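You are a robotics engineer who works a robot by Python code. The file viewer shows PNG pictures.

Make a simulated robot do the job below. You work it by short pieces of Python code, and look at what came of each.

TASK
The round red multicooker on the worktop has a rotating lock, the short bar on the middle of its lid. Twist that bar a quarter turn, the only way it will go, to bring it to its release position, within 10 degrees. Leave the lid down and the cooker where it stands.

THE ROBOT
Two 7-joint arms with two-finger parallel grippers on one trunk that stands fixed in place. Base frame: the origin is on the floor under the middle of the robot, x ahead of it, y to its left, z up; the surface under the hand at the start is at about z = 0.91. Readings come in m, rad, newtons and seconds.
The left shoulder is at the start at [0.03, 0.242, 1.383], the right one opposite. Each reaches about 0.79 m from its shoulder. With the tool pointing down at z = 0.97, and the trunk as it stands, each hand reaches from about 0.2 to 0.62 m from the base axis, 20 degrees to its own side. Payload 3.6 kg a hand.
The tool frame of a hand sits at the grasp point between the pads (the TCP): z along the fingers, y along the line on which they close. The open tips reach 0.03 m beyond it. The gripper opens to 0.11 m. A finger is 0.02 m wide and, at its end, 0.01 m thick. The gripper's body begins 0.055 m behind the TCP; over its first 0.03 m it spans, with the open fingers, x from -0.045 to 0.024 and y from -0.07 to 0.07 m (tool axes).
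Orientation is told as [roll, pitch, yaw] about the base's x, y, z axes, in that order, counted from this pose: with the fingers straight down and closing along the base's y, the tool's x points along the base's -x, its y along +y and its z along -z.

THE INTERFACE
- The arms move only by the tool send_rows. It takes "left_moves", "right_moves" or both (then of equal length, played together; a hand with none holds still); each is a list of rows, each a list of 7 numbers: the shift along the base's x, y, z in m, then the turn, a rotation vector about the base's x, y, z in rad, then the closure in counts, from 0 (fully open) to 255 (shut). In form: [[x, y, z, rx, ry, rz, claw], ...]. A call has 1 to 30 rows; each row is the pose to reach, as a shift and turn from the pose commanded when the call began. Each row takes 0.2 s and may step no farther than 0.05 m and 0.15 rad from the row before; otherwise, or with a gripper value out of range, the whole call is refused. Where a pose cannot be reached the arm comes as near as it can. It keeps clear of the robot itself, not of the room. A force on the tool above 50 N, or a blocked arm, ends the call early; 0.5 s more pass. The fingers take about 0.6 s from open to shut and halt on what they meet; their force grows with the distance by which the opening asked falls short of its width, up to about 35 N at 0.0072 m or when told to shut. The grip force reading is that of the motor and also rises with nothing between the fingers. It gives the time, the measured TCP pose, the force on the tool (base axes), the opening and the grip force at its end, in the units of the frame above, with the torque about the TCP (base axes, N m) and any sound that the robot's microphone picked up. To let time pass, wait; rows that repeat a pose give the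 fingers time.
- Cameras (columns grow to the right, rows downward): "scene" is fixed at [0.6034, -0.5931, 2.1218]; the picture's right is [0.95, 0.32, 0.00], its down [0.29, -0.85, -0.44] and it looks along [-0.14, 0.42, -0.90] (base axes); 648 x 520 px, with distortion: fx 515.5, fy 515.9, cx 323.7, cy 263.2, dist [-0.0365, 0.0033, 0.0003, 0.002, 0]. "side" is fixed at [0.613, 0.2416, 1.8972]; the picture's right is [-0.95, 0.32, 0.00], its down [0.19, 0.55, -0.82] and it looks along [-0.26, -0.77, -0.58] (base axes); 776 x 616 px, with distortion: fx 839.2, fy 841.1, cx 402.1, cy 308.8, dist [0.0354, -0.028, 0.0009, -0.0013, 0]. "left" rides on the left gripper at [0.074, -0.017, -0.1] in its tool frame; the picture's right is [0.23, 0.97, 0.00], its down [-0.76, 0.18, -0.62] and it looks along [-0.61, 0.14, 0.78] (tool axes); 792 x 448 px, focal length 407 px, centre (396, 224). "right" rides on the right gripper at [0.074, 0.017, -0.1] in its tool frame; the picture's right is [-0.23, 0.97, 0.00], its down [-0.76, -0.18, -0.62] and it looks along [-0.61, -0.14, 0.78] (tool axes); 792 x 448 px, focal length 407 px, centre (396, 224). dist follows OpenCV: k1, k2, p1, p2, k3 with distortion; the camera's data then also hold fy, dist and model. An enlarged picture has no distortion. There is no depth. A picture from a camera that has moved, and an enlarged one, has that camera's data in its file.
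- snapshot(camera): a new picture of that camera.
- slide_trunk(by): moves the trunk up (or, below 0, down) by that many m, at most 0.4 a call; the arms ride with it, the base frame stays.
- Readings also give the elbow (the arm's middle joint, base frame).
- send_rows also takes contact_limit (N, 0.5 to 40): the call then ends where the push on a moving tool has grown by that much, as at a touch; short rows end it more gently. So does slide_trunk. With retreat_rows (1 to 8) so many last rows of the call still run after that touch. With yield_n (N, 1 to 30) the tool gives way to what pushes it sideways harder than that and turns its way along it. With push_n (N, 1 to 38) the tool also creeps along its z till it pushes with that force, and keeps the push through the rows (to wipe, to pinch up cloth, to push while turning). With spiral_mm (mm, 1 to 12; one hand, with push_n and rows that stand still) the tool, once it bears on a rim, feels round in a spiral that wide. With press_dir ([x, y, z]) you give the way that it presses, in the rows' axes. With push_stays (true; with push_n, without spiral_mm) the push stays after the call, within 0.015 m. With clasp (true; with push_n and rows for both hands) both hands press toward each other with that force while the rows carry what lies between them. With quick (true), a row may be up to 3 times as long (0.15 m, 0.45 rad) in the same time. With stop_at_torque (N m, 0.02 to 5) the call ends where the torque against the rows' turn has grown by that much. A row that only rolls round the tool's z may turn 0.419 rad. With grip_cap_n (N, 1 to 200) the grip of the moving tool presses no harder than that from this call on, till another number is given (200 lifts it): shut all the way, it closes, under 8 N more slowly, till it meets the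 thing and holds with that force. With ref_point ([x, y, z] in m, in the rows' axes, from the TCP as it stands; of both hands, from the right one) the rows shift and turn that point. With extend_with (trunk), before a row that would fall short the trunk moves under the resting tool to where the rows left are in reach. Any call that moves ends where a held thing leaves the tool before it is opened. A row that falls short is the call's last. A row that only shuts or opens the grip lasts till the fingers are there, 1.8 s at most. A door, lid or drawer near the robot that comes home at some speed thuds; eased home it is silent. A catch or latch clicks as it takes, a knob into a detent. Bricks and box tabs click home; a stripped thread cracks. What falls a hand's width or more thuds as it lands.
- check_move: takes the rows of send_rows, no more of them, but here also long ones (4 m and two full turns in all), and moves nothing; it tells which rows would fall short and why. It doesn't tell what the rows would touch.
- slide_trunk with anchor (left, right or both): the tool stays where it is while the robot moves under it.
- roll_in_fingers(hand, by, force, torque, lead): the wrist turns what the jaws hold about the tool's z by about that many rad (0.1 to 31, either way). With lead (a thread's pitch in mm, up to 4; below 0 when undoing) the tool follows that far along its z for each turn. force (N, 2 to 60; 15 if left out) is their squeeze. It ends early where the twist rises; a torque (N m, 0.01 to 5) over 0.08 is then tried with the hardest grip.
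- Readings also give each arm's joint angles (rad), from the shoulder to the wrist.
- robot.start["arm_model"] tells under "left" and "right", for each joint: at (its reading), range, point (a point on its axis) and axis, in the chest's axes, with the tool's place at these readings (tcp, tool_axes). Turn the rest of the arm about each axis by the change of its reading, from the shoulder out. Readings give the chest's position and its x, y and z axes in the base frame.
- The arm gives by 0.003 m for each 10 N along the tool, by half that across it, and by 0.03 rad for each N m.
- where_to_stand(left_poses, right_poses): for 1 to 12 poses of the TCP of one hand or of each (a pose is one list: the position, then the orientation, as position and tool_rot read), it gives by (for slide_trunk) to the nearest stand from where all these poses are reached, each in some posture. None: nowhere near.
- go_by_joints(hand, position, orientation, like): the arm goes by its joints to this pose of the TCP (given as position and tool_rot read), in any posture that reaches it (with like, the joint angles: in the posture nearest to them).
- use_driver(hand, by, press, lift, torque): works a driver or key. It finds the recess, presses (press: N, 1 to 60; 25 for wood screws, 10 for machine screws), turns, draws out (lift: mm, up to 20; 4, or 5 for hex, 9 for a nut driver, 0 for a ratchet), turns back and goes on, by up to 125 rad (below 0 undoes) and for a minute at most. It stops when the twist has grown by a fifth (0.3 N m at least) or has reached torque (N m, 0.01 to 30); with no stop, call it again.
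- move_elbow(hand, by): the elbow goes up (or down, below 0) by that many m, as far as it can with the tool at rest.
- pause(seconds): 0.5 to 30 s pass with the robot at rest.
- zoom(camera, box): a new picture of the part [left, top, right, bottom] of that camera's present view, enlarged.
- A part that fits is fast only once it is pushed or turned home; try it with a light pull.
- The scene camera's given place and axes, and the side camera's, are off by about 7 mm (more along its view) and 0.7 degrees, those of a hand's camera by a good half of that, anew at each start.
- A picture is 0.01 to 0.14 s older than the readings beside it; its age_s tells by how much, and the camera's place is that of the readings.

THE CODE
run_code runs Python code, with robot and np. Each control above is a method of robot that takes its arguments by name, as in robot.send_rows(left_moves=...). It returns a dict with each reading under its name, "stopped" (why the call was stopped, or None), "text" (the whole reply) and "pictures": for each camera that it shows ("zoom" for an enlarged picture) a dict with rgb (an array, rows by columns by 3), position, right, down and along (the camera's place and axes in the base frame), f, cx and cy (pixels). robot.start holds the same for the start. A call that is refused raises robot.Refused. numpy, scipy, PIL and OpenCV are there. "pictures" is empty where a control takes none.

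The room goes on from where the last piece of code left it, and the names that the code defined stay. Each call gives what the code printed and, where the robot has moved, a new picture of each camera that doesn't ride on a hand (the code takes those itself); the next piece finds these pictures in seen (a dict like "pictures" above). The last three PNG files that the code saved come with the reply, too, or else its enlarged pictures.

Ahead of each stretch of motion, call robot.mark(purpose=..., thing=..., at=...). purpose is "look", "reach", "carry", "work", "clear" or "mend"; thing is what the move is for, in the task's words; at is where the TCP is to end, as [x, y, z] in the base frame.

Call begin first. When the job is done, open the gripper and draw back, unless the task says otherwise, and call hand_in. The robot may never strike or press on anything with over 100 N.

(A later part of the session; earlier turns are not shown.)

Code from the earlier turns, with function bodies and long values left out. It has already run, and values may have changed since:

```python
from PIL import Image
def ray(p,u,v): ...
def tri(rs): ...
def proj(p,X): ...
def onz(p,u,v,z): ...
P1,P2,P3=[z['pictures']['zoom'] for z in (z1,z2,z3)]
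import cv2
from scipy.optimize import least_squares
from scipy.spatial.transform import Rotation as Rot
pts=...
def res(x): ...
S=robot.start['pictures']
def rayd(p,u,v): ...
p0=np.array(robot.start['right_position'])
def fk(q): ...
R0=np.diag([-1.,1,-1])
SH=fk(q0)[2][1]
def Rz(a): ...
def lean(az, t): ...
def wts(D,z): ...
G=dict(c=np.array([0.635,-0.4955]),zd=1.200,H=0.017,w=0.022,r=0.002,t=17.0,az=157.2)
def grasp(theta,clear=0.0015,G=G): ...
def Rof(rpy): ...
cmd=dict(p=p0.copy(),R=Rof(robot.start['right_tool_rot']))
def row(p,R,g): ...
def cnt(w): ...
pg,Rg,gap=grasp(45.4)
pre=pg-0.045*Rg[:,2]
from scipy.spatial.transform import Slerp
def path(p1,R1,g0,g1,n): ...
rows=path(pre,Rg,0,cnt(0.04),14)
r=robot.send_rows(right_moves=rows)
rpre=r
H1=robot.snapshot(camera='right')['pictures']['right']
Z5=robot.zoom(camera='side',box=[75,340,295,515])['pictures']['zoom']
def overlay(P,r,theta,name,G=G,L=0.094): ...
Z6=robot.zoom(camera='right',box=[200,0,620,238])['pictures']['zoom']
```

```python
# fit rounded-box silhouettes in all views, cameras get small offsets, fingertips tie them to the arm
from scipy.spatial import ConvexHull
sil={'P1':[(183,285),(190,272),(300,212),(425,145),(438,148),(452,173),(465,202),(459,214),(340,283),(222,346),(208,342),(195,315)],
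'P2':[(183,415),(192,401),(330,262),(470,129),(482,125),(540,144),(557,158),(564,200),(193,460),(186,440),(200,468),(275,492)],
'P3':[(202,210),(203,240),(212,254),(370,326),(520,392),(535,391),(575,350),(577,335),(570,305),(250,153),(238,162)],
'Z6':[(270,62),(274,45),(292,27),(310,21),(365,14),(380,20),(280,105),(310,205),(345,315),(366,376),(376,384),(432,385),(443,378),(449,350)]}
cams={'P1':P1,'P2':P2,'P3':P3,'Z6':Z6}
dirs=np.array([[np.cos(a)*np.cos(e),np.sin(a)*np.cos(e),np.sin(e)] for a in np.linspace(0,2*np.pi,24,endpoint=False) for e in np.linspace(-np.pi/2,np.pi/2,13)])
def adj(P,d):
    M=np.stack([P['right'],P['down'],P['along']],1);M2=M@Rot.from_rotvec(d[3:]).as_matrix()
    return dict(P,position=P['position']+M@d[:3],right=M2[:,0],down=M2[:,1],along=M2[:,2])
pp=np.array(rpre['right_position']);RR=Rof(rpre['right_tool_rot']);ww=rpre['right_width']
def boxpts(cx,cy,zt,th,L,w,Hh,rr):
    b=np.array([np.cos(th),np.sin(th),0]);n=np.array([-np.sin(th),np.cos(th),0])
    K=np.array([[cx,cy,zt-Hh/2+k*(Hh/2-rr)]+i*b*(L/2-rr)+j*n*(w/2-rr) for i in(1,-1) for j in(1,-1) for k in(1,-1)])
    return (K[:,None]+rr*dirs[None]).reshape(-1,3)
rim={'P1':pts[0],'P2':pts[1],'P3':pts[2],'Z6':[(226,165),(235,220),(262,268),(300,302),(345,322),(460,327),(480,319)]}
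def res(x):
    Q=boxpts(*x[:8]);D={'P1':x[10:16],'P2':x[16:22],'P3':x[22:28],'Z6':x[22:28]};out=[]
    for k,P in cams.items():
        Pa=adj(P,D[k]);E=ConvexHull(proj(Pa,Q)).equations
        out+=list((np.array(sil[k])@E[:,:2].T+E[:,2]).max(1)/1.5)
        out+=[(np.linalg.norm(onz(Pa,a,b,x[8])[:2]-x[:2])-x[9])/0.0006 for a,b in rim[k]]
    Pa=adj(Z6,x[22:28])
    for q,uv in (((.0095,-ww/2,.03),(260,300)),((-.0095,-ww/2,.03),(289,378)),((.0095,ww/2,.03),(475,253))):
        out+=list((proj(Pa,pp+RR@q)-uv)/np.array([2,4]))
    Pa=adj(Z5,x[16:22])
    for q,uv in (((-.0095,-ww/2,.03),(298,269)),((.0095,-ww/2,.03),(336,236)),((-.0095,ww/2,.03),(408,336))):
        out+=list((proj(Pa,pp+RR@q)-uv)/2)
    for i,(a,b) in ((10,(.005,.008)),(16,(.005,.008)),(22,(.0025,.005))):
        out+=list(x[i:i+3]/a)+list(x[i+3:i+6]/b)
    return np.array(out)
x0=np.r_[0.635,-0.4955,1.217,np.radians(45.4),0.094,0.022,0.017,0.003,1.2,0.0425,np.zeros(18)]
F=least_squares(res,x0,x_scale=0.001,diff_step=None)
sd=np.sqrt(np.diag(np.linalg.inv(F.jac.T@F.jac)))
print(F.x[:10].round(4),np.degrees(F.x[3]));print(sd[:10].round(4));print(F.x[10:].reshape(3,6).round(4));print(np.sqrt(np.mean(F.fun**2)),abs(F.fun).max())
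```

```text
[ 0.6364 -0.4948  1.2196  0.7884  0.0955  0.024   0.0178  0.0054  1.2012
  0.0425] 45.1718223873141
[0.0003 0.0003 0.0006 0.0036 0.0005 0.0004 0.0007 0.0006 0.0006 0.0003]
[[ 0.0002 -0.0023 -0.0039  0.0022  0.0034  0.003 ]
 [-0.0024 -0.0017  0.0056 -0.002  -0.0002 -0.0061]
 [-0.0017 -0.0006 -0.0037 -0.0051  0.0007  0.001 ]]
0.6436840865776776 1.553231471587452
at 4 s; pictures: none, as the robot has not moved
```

```python
G.update(c=np.array([0.6364,-0.4948]),zd=1.2012,H=0.0184,w=0.024,r=0.003)
TH0=45.2
pg,Rg,gap=grasp(TH0);print(pg,gap,np.linalg.norm(pg-0.19*Rg[:,2]-SH))
off=np.array([0.0005,0.0,-0.0012])
def show(r):
    print('stopped:',r['stopped'])
    print('\n'.join(l for l in r['text'].split('\n') if not l.startswith(('left_','chest axes','trunk'))))
rows=path(pg+off,Rg,cnt(0.04),cnt(0.036),6)
robot.mark(purpose='reach',thing='lock bar on the multicooker lid',at=[float(v) for v in pg])
r=robot.send_rows(right_moves=rows,contact_limit=5);show(r)
if r['stopped'] is None: cmd.update(p=pg+off,R=Rg.copy())
rdown=r
Z7=robot.zoom(camera='right',box=[200,20,620,258])['pictures']['zoom']
Z8=robot.zoom(camera='side',box=[95,380,255,507])['pictures']['zoom']
Image.fromarray(Z7['rgb']).save('z7.png');Image.fromarray(Z8['rgb']).save('z8.png')
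```

```text
[ 0.62904756 -0.49135753  1.23871054] 0.025963640611383766 0.5945715828301449
stopped: None
t: 6.3
right_position: [0.6276, -0.4916, 1.2383]
right_tool_rot: [-0.275, -0.104, 0.82]
right_wrist_force: [-0.1, 1.0, 0.4]
right_torque: [0.01, -0.01, 0.02]
right_width: 0.0379
right_finger_force: 0.1
right_joint angles: [1.52, 0.169, 1.03, 0.553, 1.599, 1.808, 1.131]
right_elbow: [0.3333, -0.3188, 1.3719]
right joints allow a turn about the tool's z of: [1.745, -4.014]
chest position: [0.0108, -0.0, 1.3831]
at 6 s; pictures: scene, side, z7.png, z8.png
```

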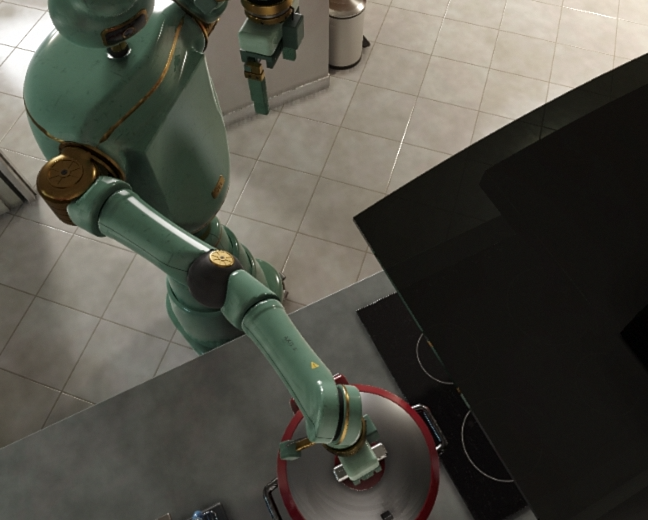

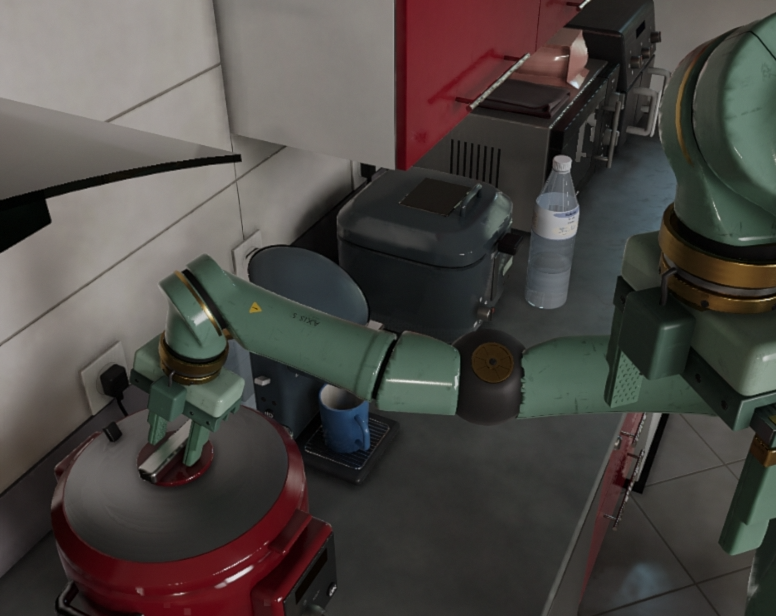

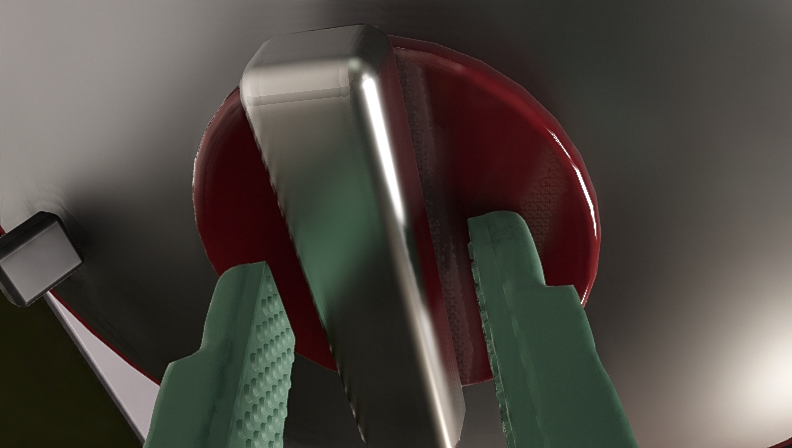

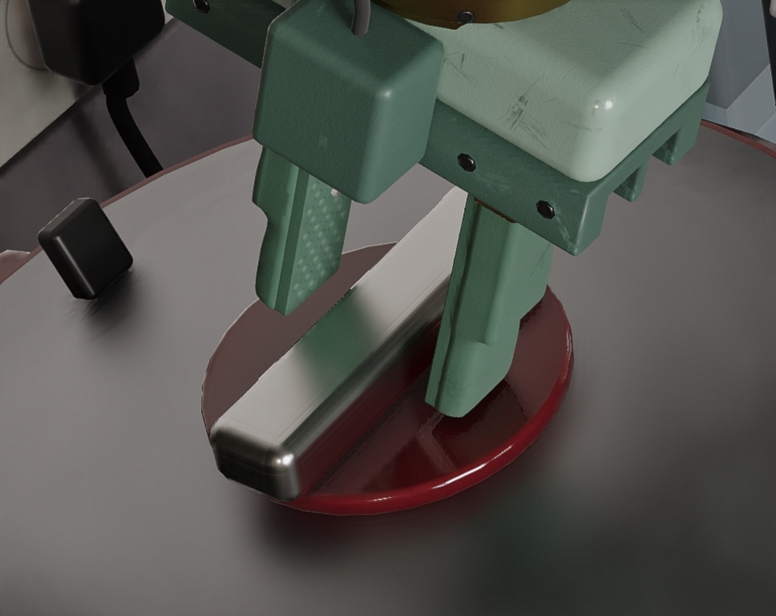

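```python
off=np.array([0.0015,0.0,-0.0024])
p1=pg+off
rows=[row(cmd['p']+0.3*(p1-cmd['p']),Rg,cnt(0.029)),row(p1,Rg,cnt(0.024)),row(p1,Rg,255),row(p1,Rg,255)]
robot.mark(purpose='reach',thing='lock bar on the multicooker lid',at=[float(v) for v in p1])
r=robot.send_rows(right_moves=rows,grip_cap_n=30);show(r)
if r['stopped'] is None: cmd.update(p=p1.copy())
rgrip=r
def looks():
    a=robot.zoom(camera='right',box=[200,20,620,258])['pictures']['zoom']
    b=robot.zoom(camera='side',box=[95,380,255,507])['pictures']['zoom']
    Image.fromarray(a['rgb']).save('a.png');Image.fromarray(b['rgb']).save('b.png');return a,b
La,Lb=looks()
```

```text
stopped: None
t: 7.5
right_position: [0.6286, -0.4908, 1.236]
right_tool_rot: [-0.275, -0.105, 0.81]
right_wrist_force: [3.2, -3.1, 2.7]
right_mean force: [1.65, -3.05, 2.91]
right_torque: [0.19, 0.0, -0.09]
right_width: 0.0262
right_finger_force: 27.1
right_joint angles: [1.522, 0.173, 1.028, 0.543, 1.599, 1.801, 1.147]
right_elbow: [0.333, -0.3209, 1.3744]
right joints allow a turn about the tool's z of: [1.745, -4.014]
chest position: [0.0109, 0.0005, 1.3833]
at 8 s; pictures: scene, side, a.png, b.png
```

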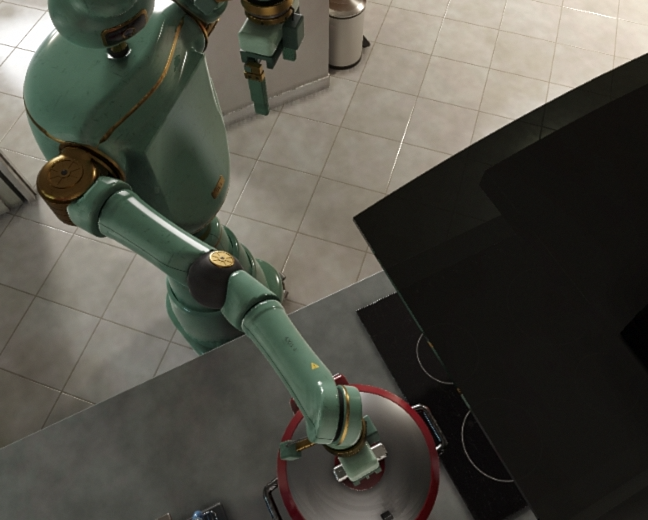

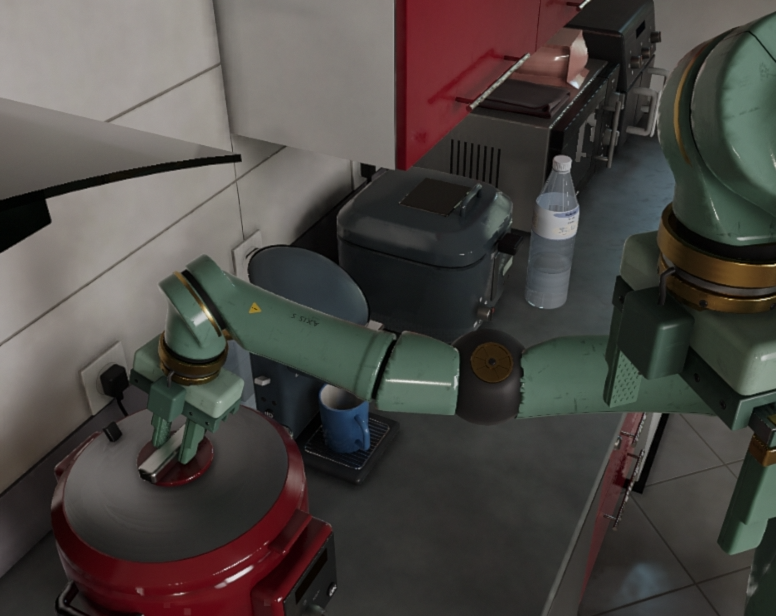

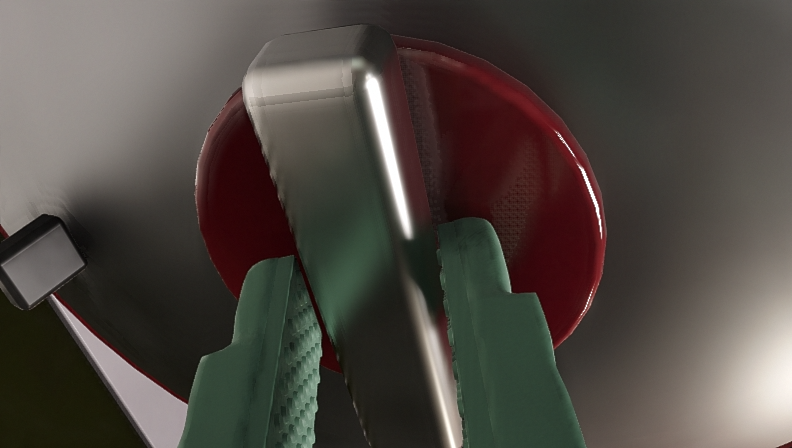

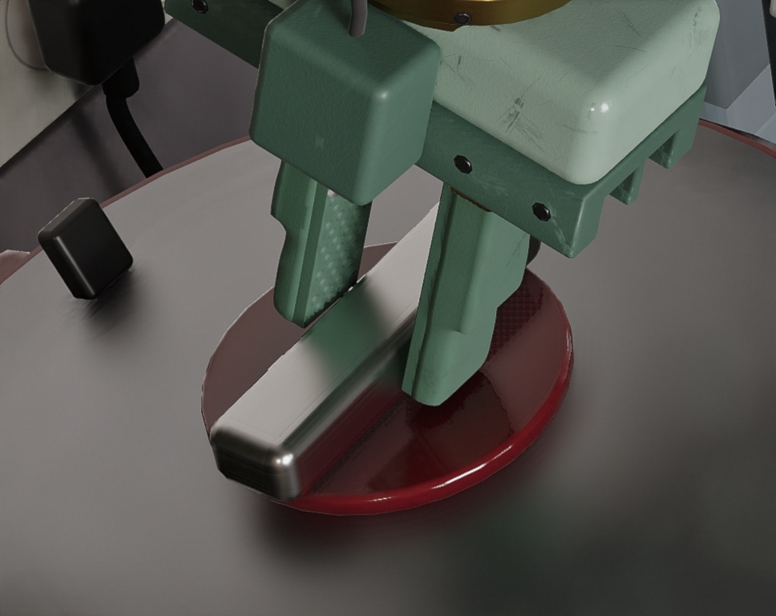

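```python
def turn(angles,tq):
    rows=[]
    for a in angles:
        p,R,_=grasp(TH0+a);rows.append(row(p+off,R,255))
    r=robot.send_rows(right_moves=rows,stop_at_torque=tq);show(r)
    if r['stopped'] is None: cmd.update(p=p+off,R=R.copy())
    y=Rof(r['right_tool_rot'])[:,1];print('hand heading',np.degrees(np.arctan2(-y[0],y[1])))
    return r
robot.mark(purpose='work',thing='lock bar on the multicooker lid',at=[float(v) for v in grasp(TH0+90)[0]+off])
r=turn([1.5,3,5,7,9,12],0.35)
La,Lb=looks()
```

```text
stopped: stopped in row 2 (right hand): the torque grew by the amount asked; the commanded pose is now the measured one
t: 8.4
right_position: [0.6287, -0.4908, 1.2361]
right_tool_rot: [-0.272, -0.105, 0.813]
right_wrist_force: [3.5, -2.4, 1.9]
right_torque: [0.08, -0.02, -0.01]
right_width: 0.0262
right_finger_force: 27.3
right_joint angles: [1.524, 0.176, 1.03, 0.539, 1.599, 1.803, 1.145]
right_elbow: [0.3342, -0.3203, 1.3742]
right joints allow a turn about the tool's z of: [1.745, -4.014]
chest position: [0.0113, 0.0006, 1.3833]
stopped in row 2 (right hand): the torque grew by the amount asked; the commanded pose is now the measured one
hand heading 44.90707352171498
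at 8 s; pictures: scene, side, a.png, b.png
```

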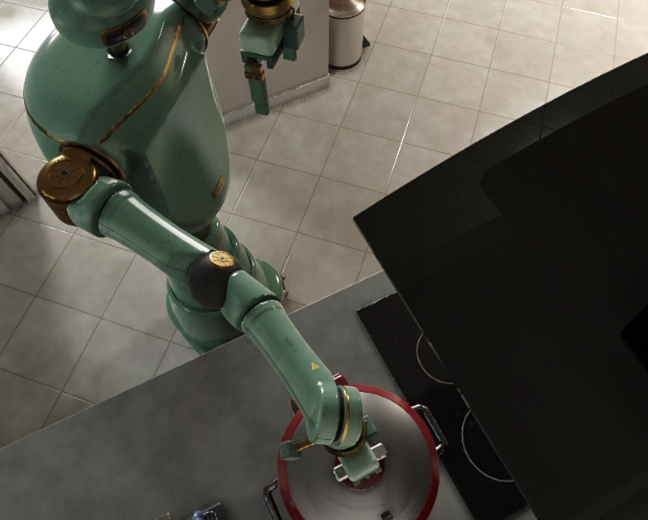

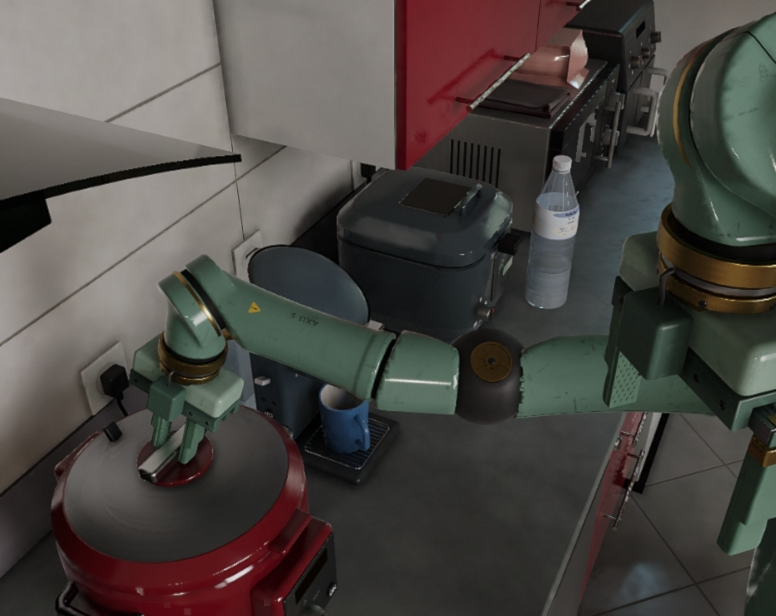

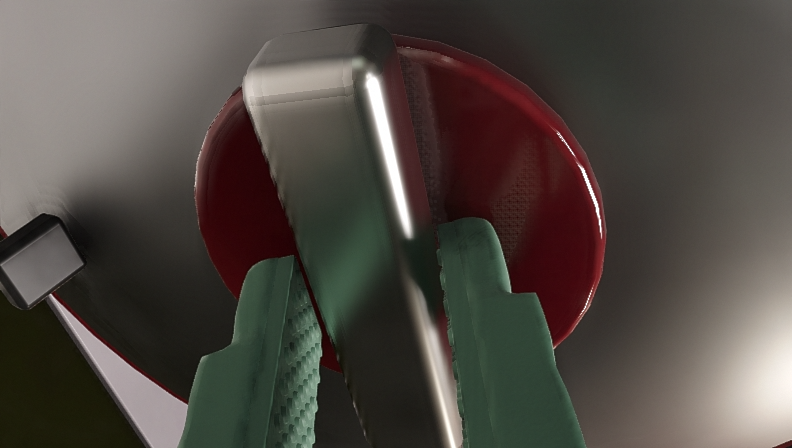

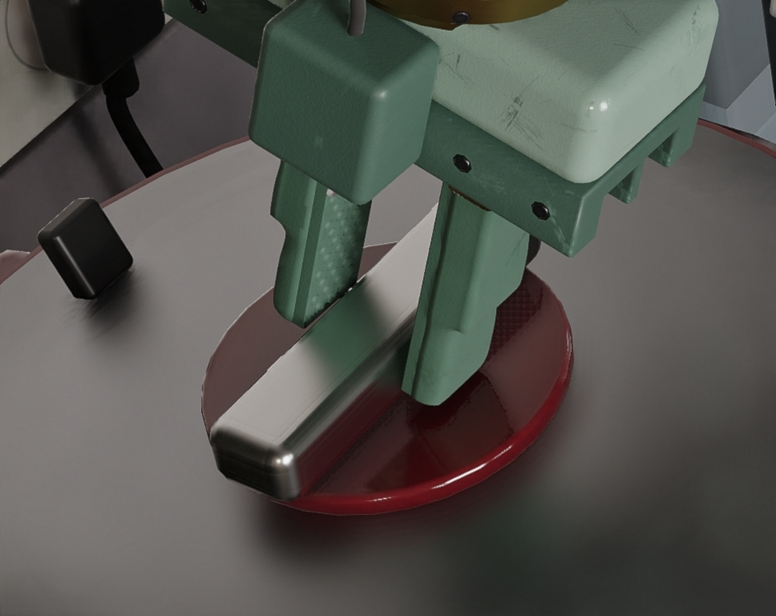

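```python
cmd.update(p=np.array(r['right_position']),R=Rof(r['right_tool_rot']))
off=cmd['p']-grasp(TH0)[0]+np.array([0.0003,-0.0003,0]);print(off)
robot.mark(purpose='work',thing='lock bar on the multicooker lid',at=[float(v) for v in grasp(TH0-90)[0]+off])
r=turn([-2,-3.5,-5.5,-8,-11,-15],0.4)
La,Lb=looks()
```

```text
[-4.75582257e-05  2.57534482e-04 -2.61053939e-03]
stopped: None
t: 10.3
right_position: [0.6288, -0.4921, 1.2379]
right_tool_rot: [-0.244, -0.17, 0.571]
right_wrist_force: [1.1, 0.4, 2.1]
right_torque: [0.1, 0.13, 0.07]
right_width: 0.0256
right_finger_force: 25.6
right_joint angles: [1.524, 0.171, 1.033, 0.546, 1.597, 1.798, 1.395]
right_elbow: [0.3325, -0.3186, 1.3756]
right joints allow a turn about the tool's z of: [1.571, -4.363]
chest position: [0.0108, 0.0006, 1.3826]
hand heading 30.3040341101246
at 10 s; pictures: scene, side, a.png, b.png
```

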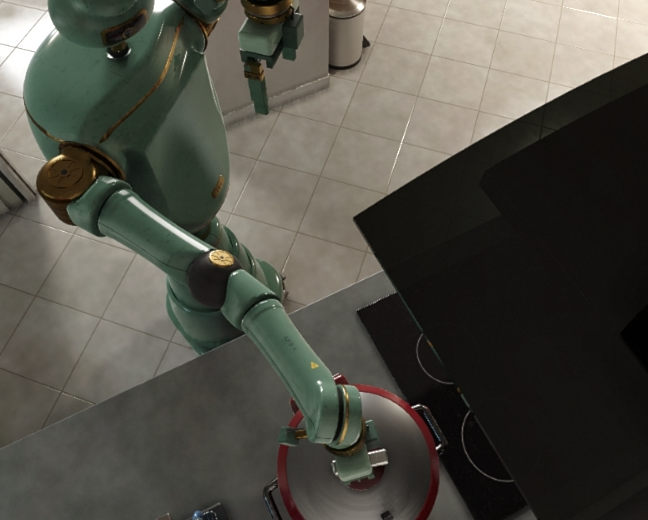

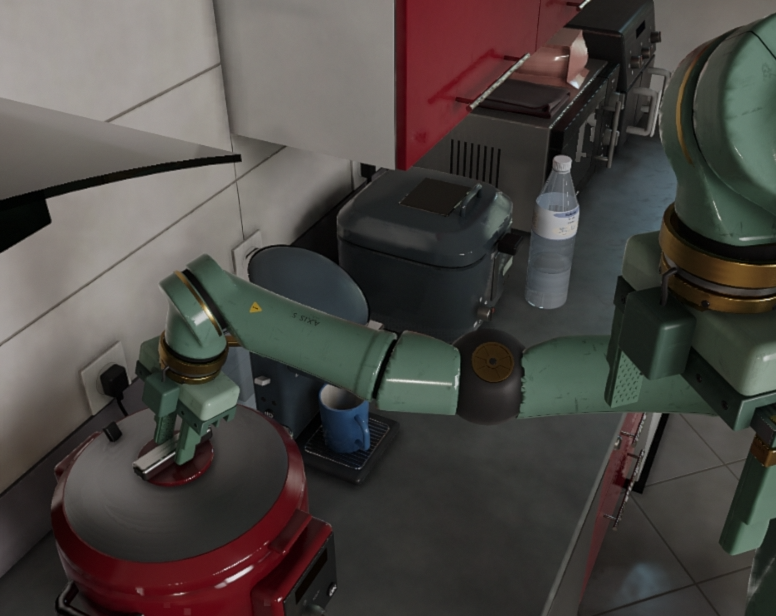

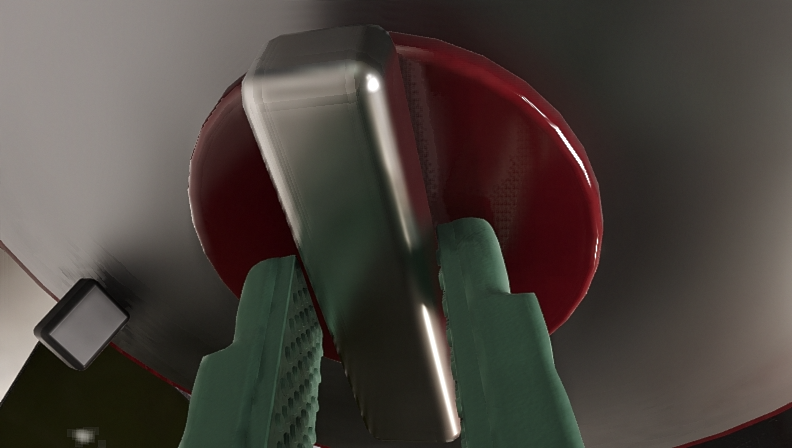

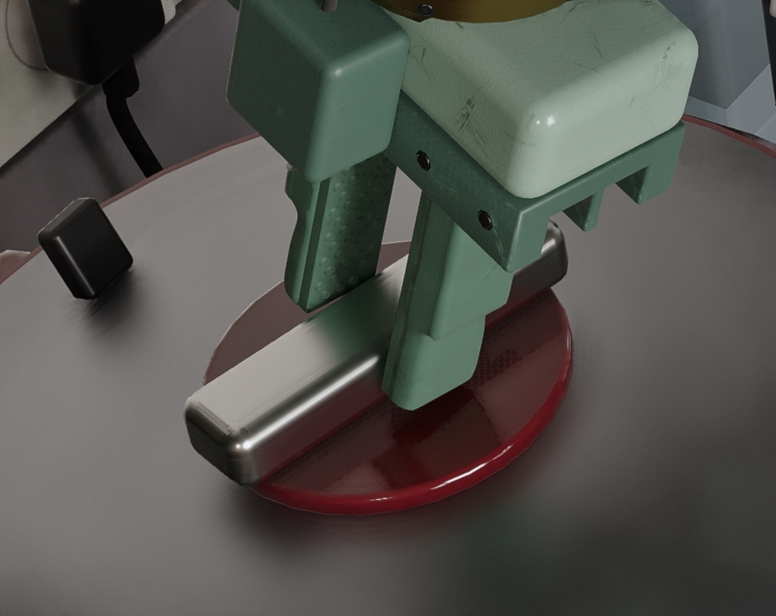

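```python
robot.mark(purpose='work',thing='lock bar on the multicooker lid',at=[float(v) for v in grasp(TH0-90)[0]+off])
r=turn([-18,-23,-29,-36,-43,-50,-57,-64,-70,-76,-81,-85,-87.5,-89.3,-90.5],0.45)
La,Lb=looks()
```

```text
stopped: None
t: 13.6
right_position: [0.629, -0.4915, 1.2369]
right_tool_rot: [0.095, -0.273, -0.813]
right_wrist_force: [-0.8, 1.5, 3.4]
right_torque: [-0.49, 0.35, 0.13]
right_width: 0.0249
right_finger_force: 26.4
right_joint angles: [1.532, 0.18, 1.04, 0.508, 1.573, 1.784, 2.768]
right_elbow: [0.3336, -0.3198, 1.3757]
right joints allow a turn about the tool's z of: [0.175, -5.76]
chest position: [0.0109, 0.0011, 1.3826]
heard: click
hand heading -45.109784749068645
at 14 s; pictures: scene, side, a.png, b.png
```

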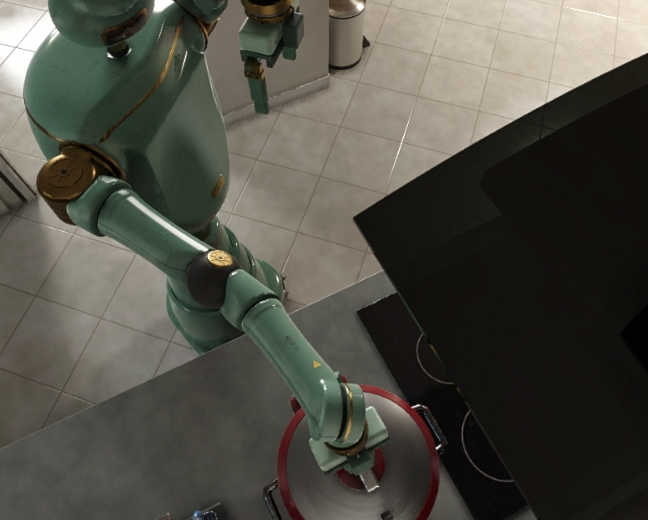

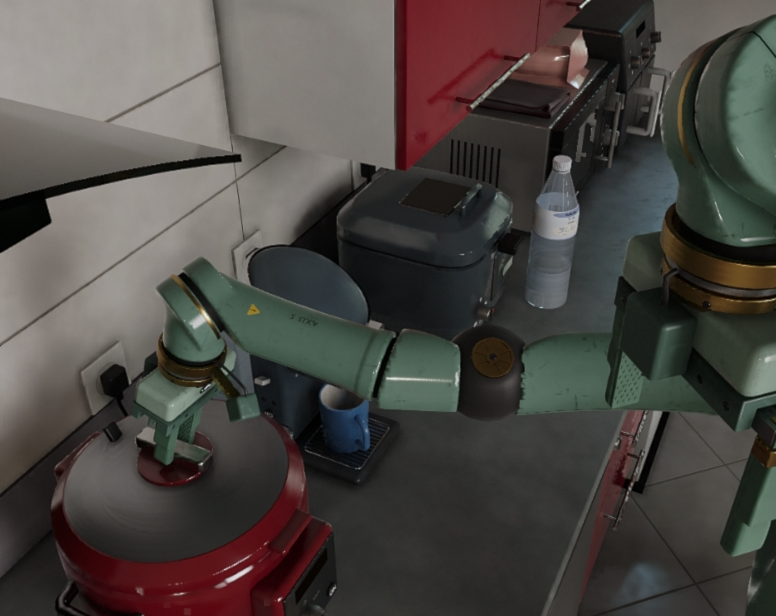

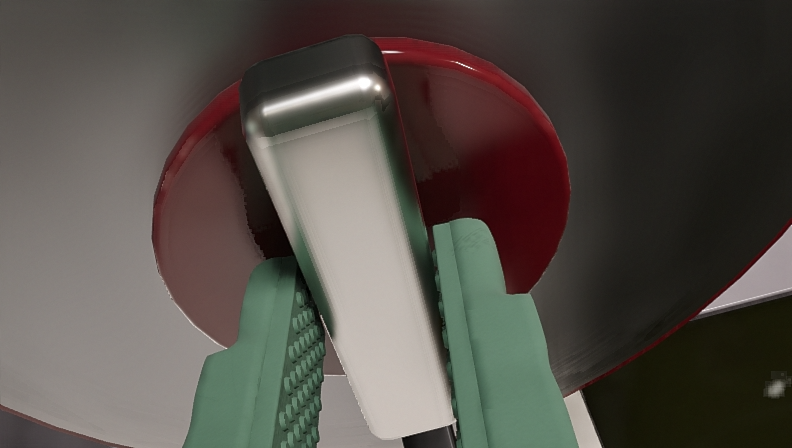

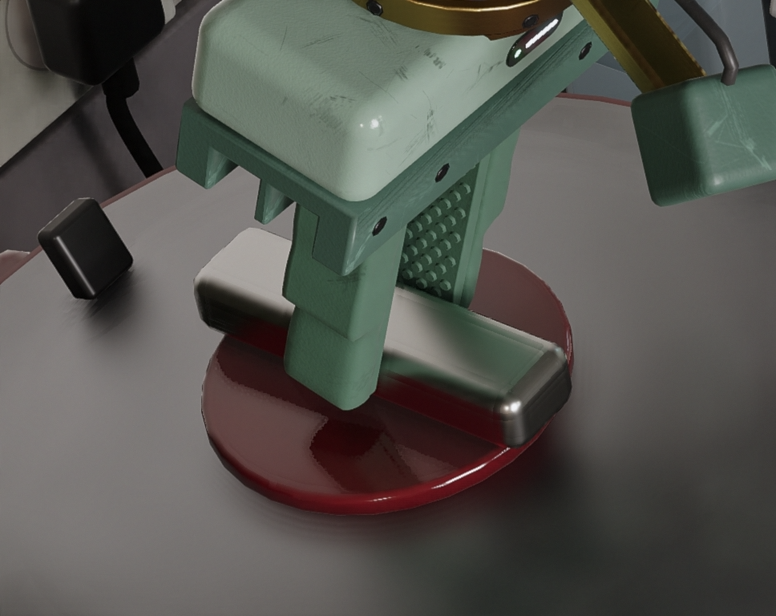

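```python
def barangle(P,d,uv,th):
    Pa=adj(P,d)
    def f(x):
        Q=boxpts(x[0],x[1],F.x[2],x[2],*F.x[4:8]);E=ConvexHull(proj(Pa,Q)).equations
        return (np.array(uv)@E[:,:2].T+E[:,2]).max(1)
    s=least_squares(f,[F.x[0],F.x[1],np.radians(th)],x_scale=0.001)
    print('centre',s.x[:2].round(4),'turned',np.degrees(s.x[2]-F.x[3]).round(1),'px',s.fun.round(1));return np.degrees(s.x[2]-F.x[3])
a=barangle(Lb,F.x[16:22],[(194,278),(245,228),(285,239),(400,285),(500,323),(558,345),(571,365),(570,392),(525,443),(205,322)],-45)
if abs(a+90)<4:
    zt=cmd['R'][:,2];pa=cmd['p'].copy();pe=pa-0.11*zt+np.array([-0.07,0.015,0])
    rows=[row(pa,cmd['R'],cnt(0.034)),row(pa,cmd['R'],cnt(0.048)),row(pa-0.001*zt,cmd['R'],cnt(0.055))]
    n=9
    for k in range(1,n+1):
        s=k/n;s=s*s*(3-2*s)
        rows.append(row(pa-0.11*zt*s+np.array([-0.07,0.015,0])*s*s,cmd['R'],cnt(0.055)*(1-k/n)))
    print(robot.check_move(right_moves=rows)['text'])
    robot.mark(purpose='clear',thing='lock bar on the multicooker lid',at=[float(v) for v in pe])
    r=robot.send_rows(right_moves=rows);show(r)
    E1=robot.zoom(camera='scene',box=[310,415,410,515])['pictures']['zoom']
    E2=robot.zoom(camera='side',box=[115,395,235,505])['pictures']['zoom']
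    Image.fromarray(E1['rgb']).save('e1.png');Image.fromarray(E2['rgb']).save('e2.png')
```

```text
centre [ 0.6363 -0.4945] turned -90.0 px [ 0.1  1.1 -1.2 -2.1 -1.   0.1  2.3 -0.8 -1.1 -1.6]
every row is in reach
stopped: None
t: 16.9
right_position: [0.5308, -0.4657, 1.3398]
right_tool_rot: [0.119, -0.269, -0.823]
right_wrist_force: [-0.3, 0.3, 0.3]
right_torque: [0.03, 0.0, 0.02]
right_width: 0.1097
right_finger_force: 0.1
right_joint angles: [1.595, -0.147, 1.079, 1.314, 1.079, 2.29, 2.053]
right_elbow: [0.3412, -0.221, 1.3926]
right joints allow a turn about the tool's z of: [1.222, -5.934]
chest position: [0.0108, 0.0006, 1.3826]
at 17 s; pictures: scene, side, e1.png, e2.png
```

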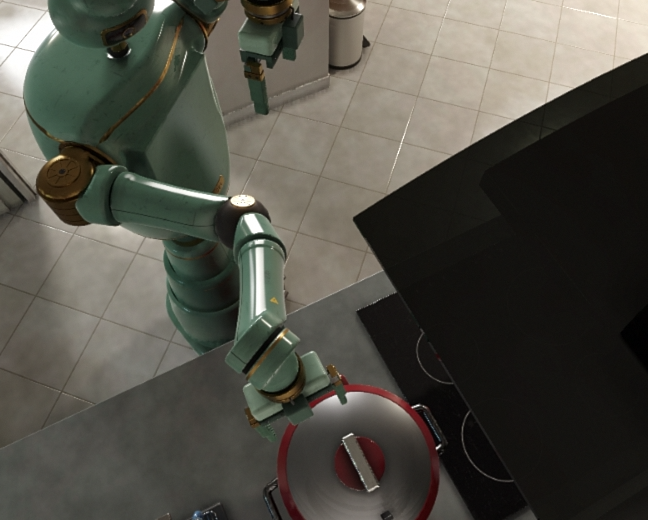

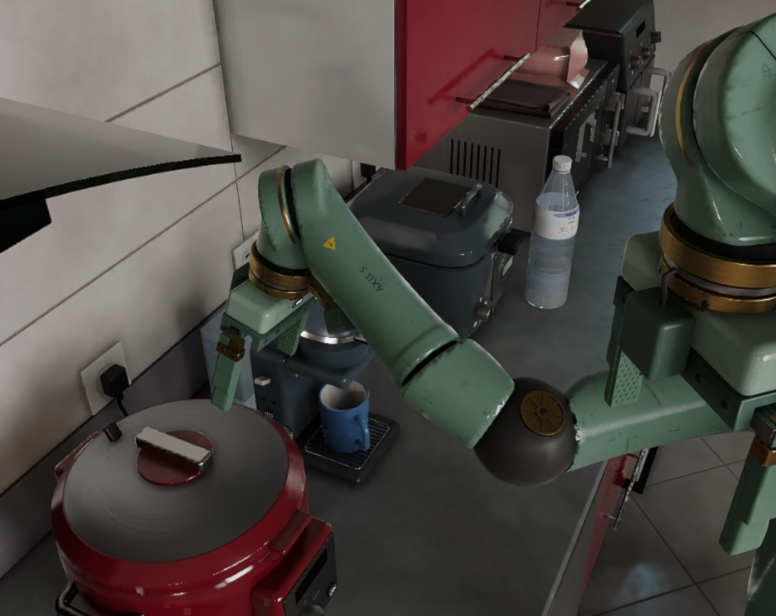

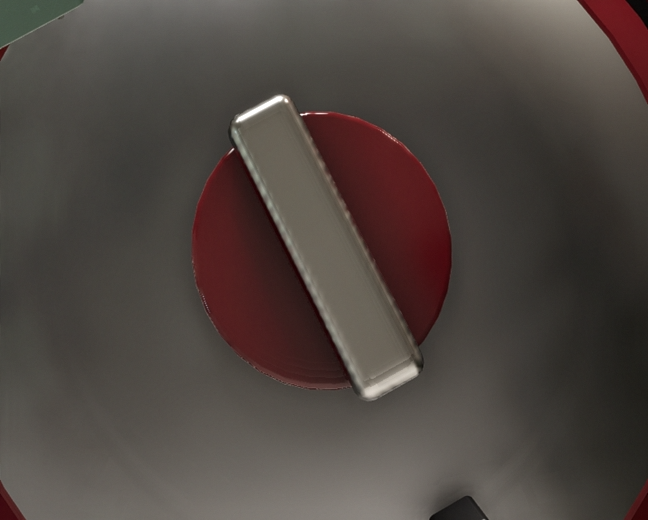

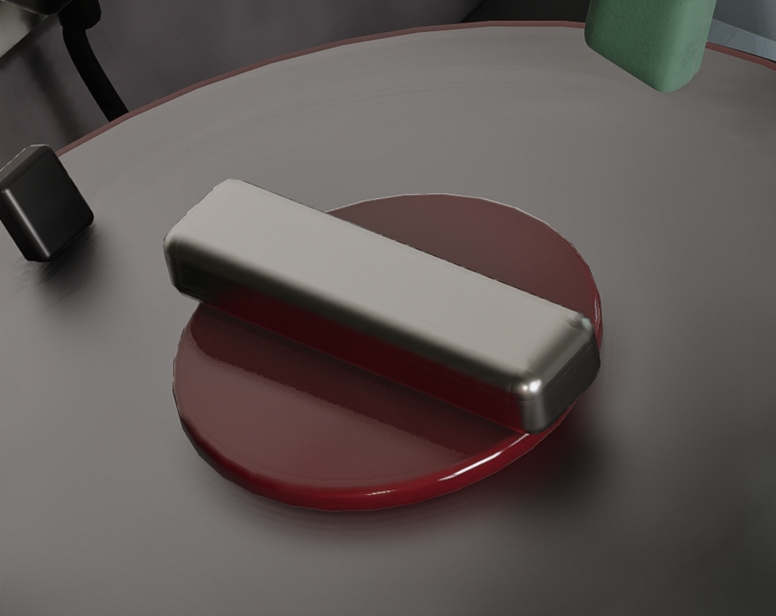

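```python
barangle(E1,F.x[10:16],[(229,130),(236,117),(278,95),(290,98),(340,195),(400,313),(423,360),(418,376),(372,401),(357,394),(300,277),(250,177)],-45)
barangle(E2,F.x[16:22],[(163,242),(228,179),(240,180),(330,213),(450,260),(575,310),(596,330),(599,366),(545,430),(178,291)],-45)
```

```text
centre [ 0.6364 -0.4949] turned -90.1 px [ 0.5  0.2  0.2 -0.5 -1.6 -1.3 -0.5  0.5  0.3 -1.  -2.  -1.3]
centre [ 0.6363 -0.4947] turned -90.0 px [-0.3 -0.2 -1.   0.8  0.7 -0.4  0.3 -1.2  0.5 -0.1]
at 17 s; pictures: none, as the robot has not moved
```

Request:
hand_in()

```text
Handed in.
```

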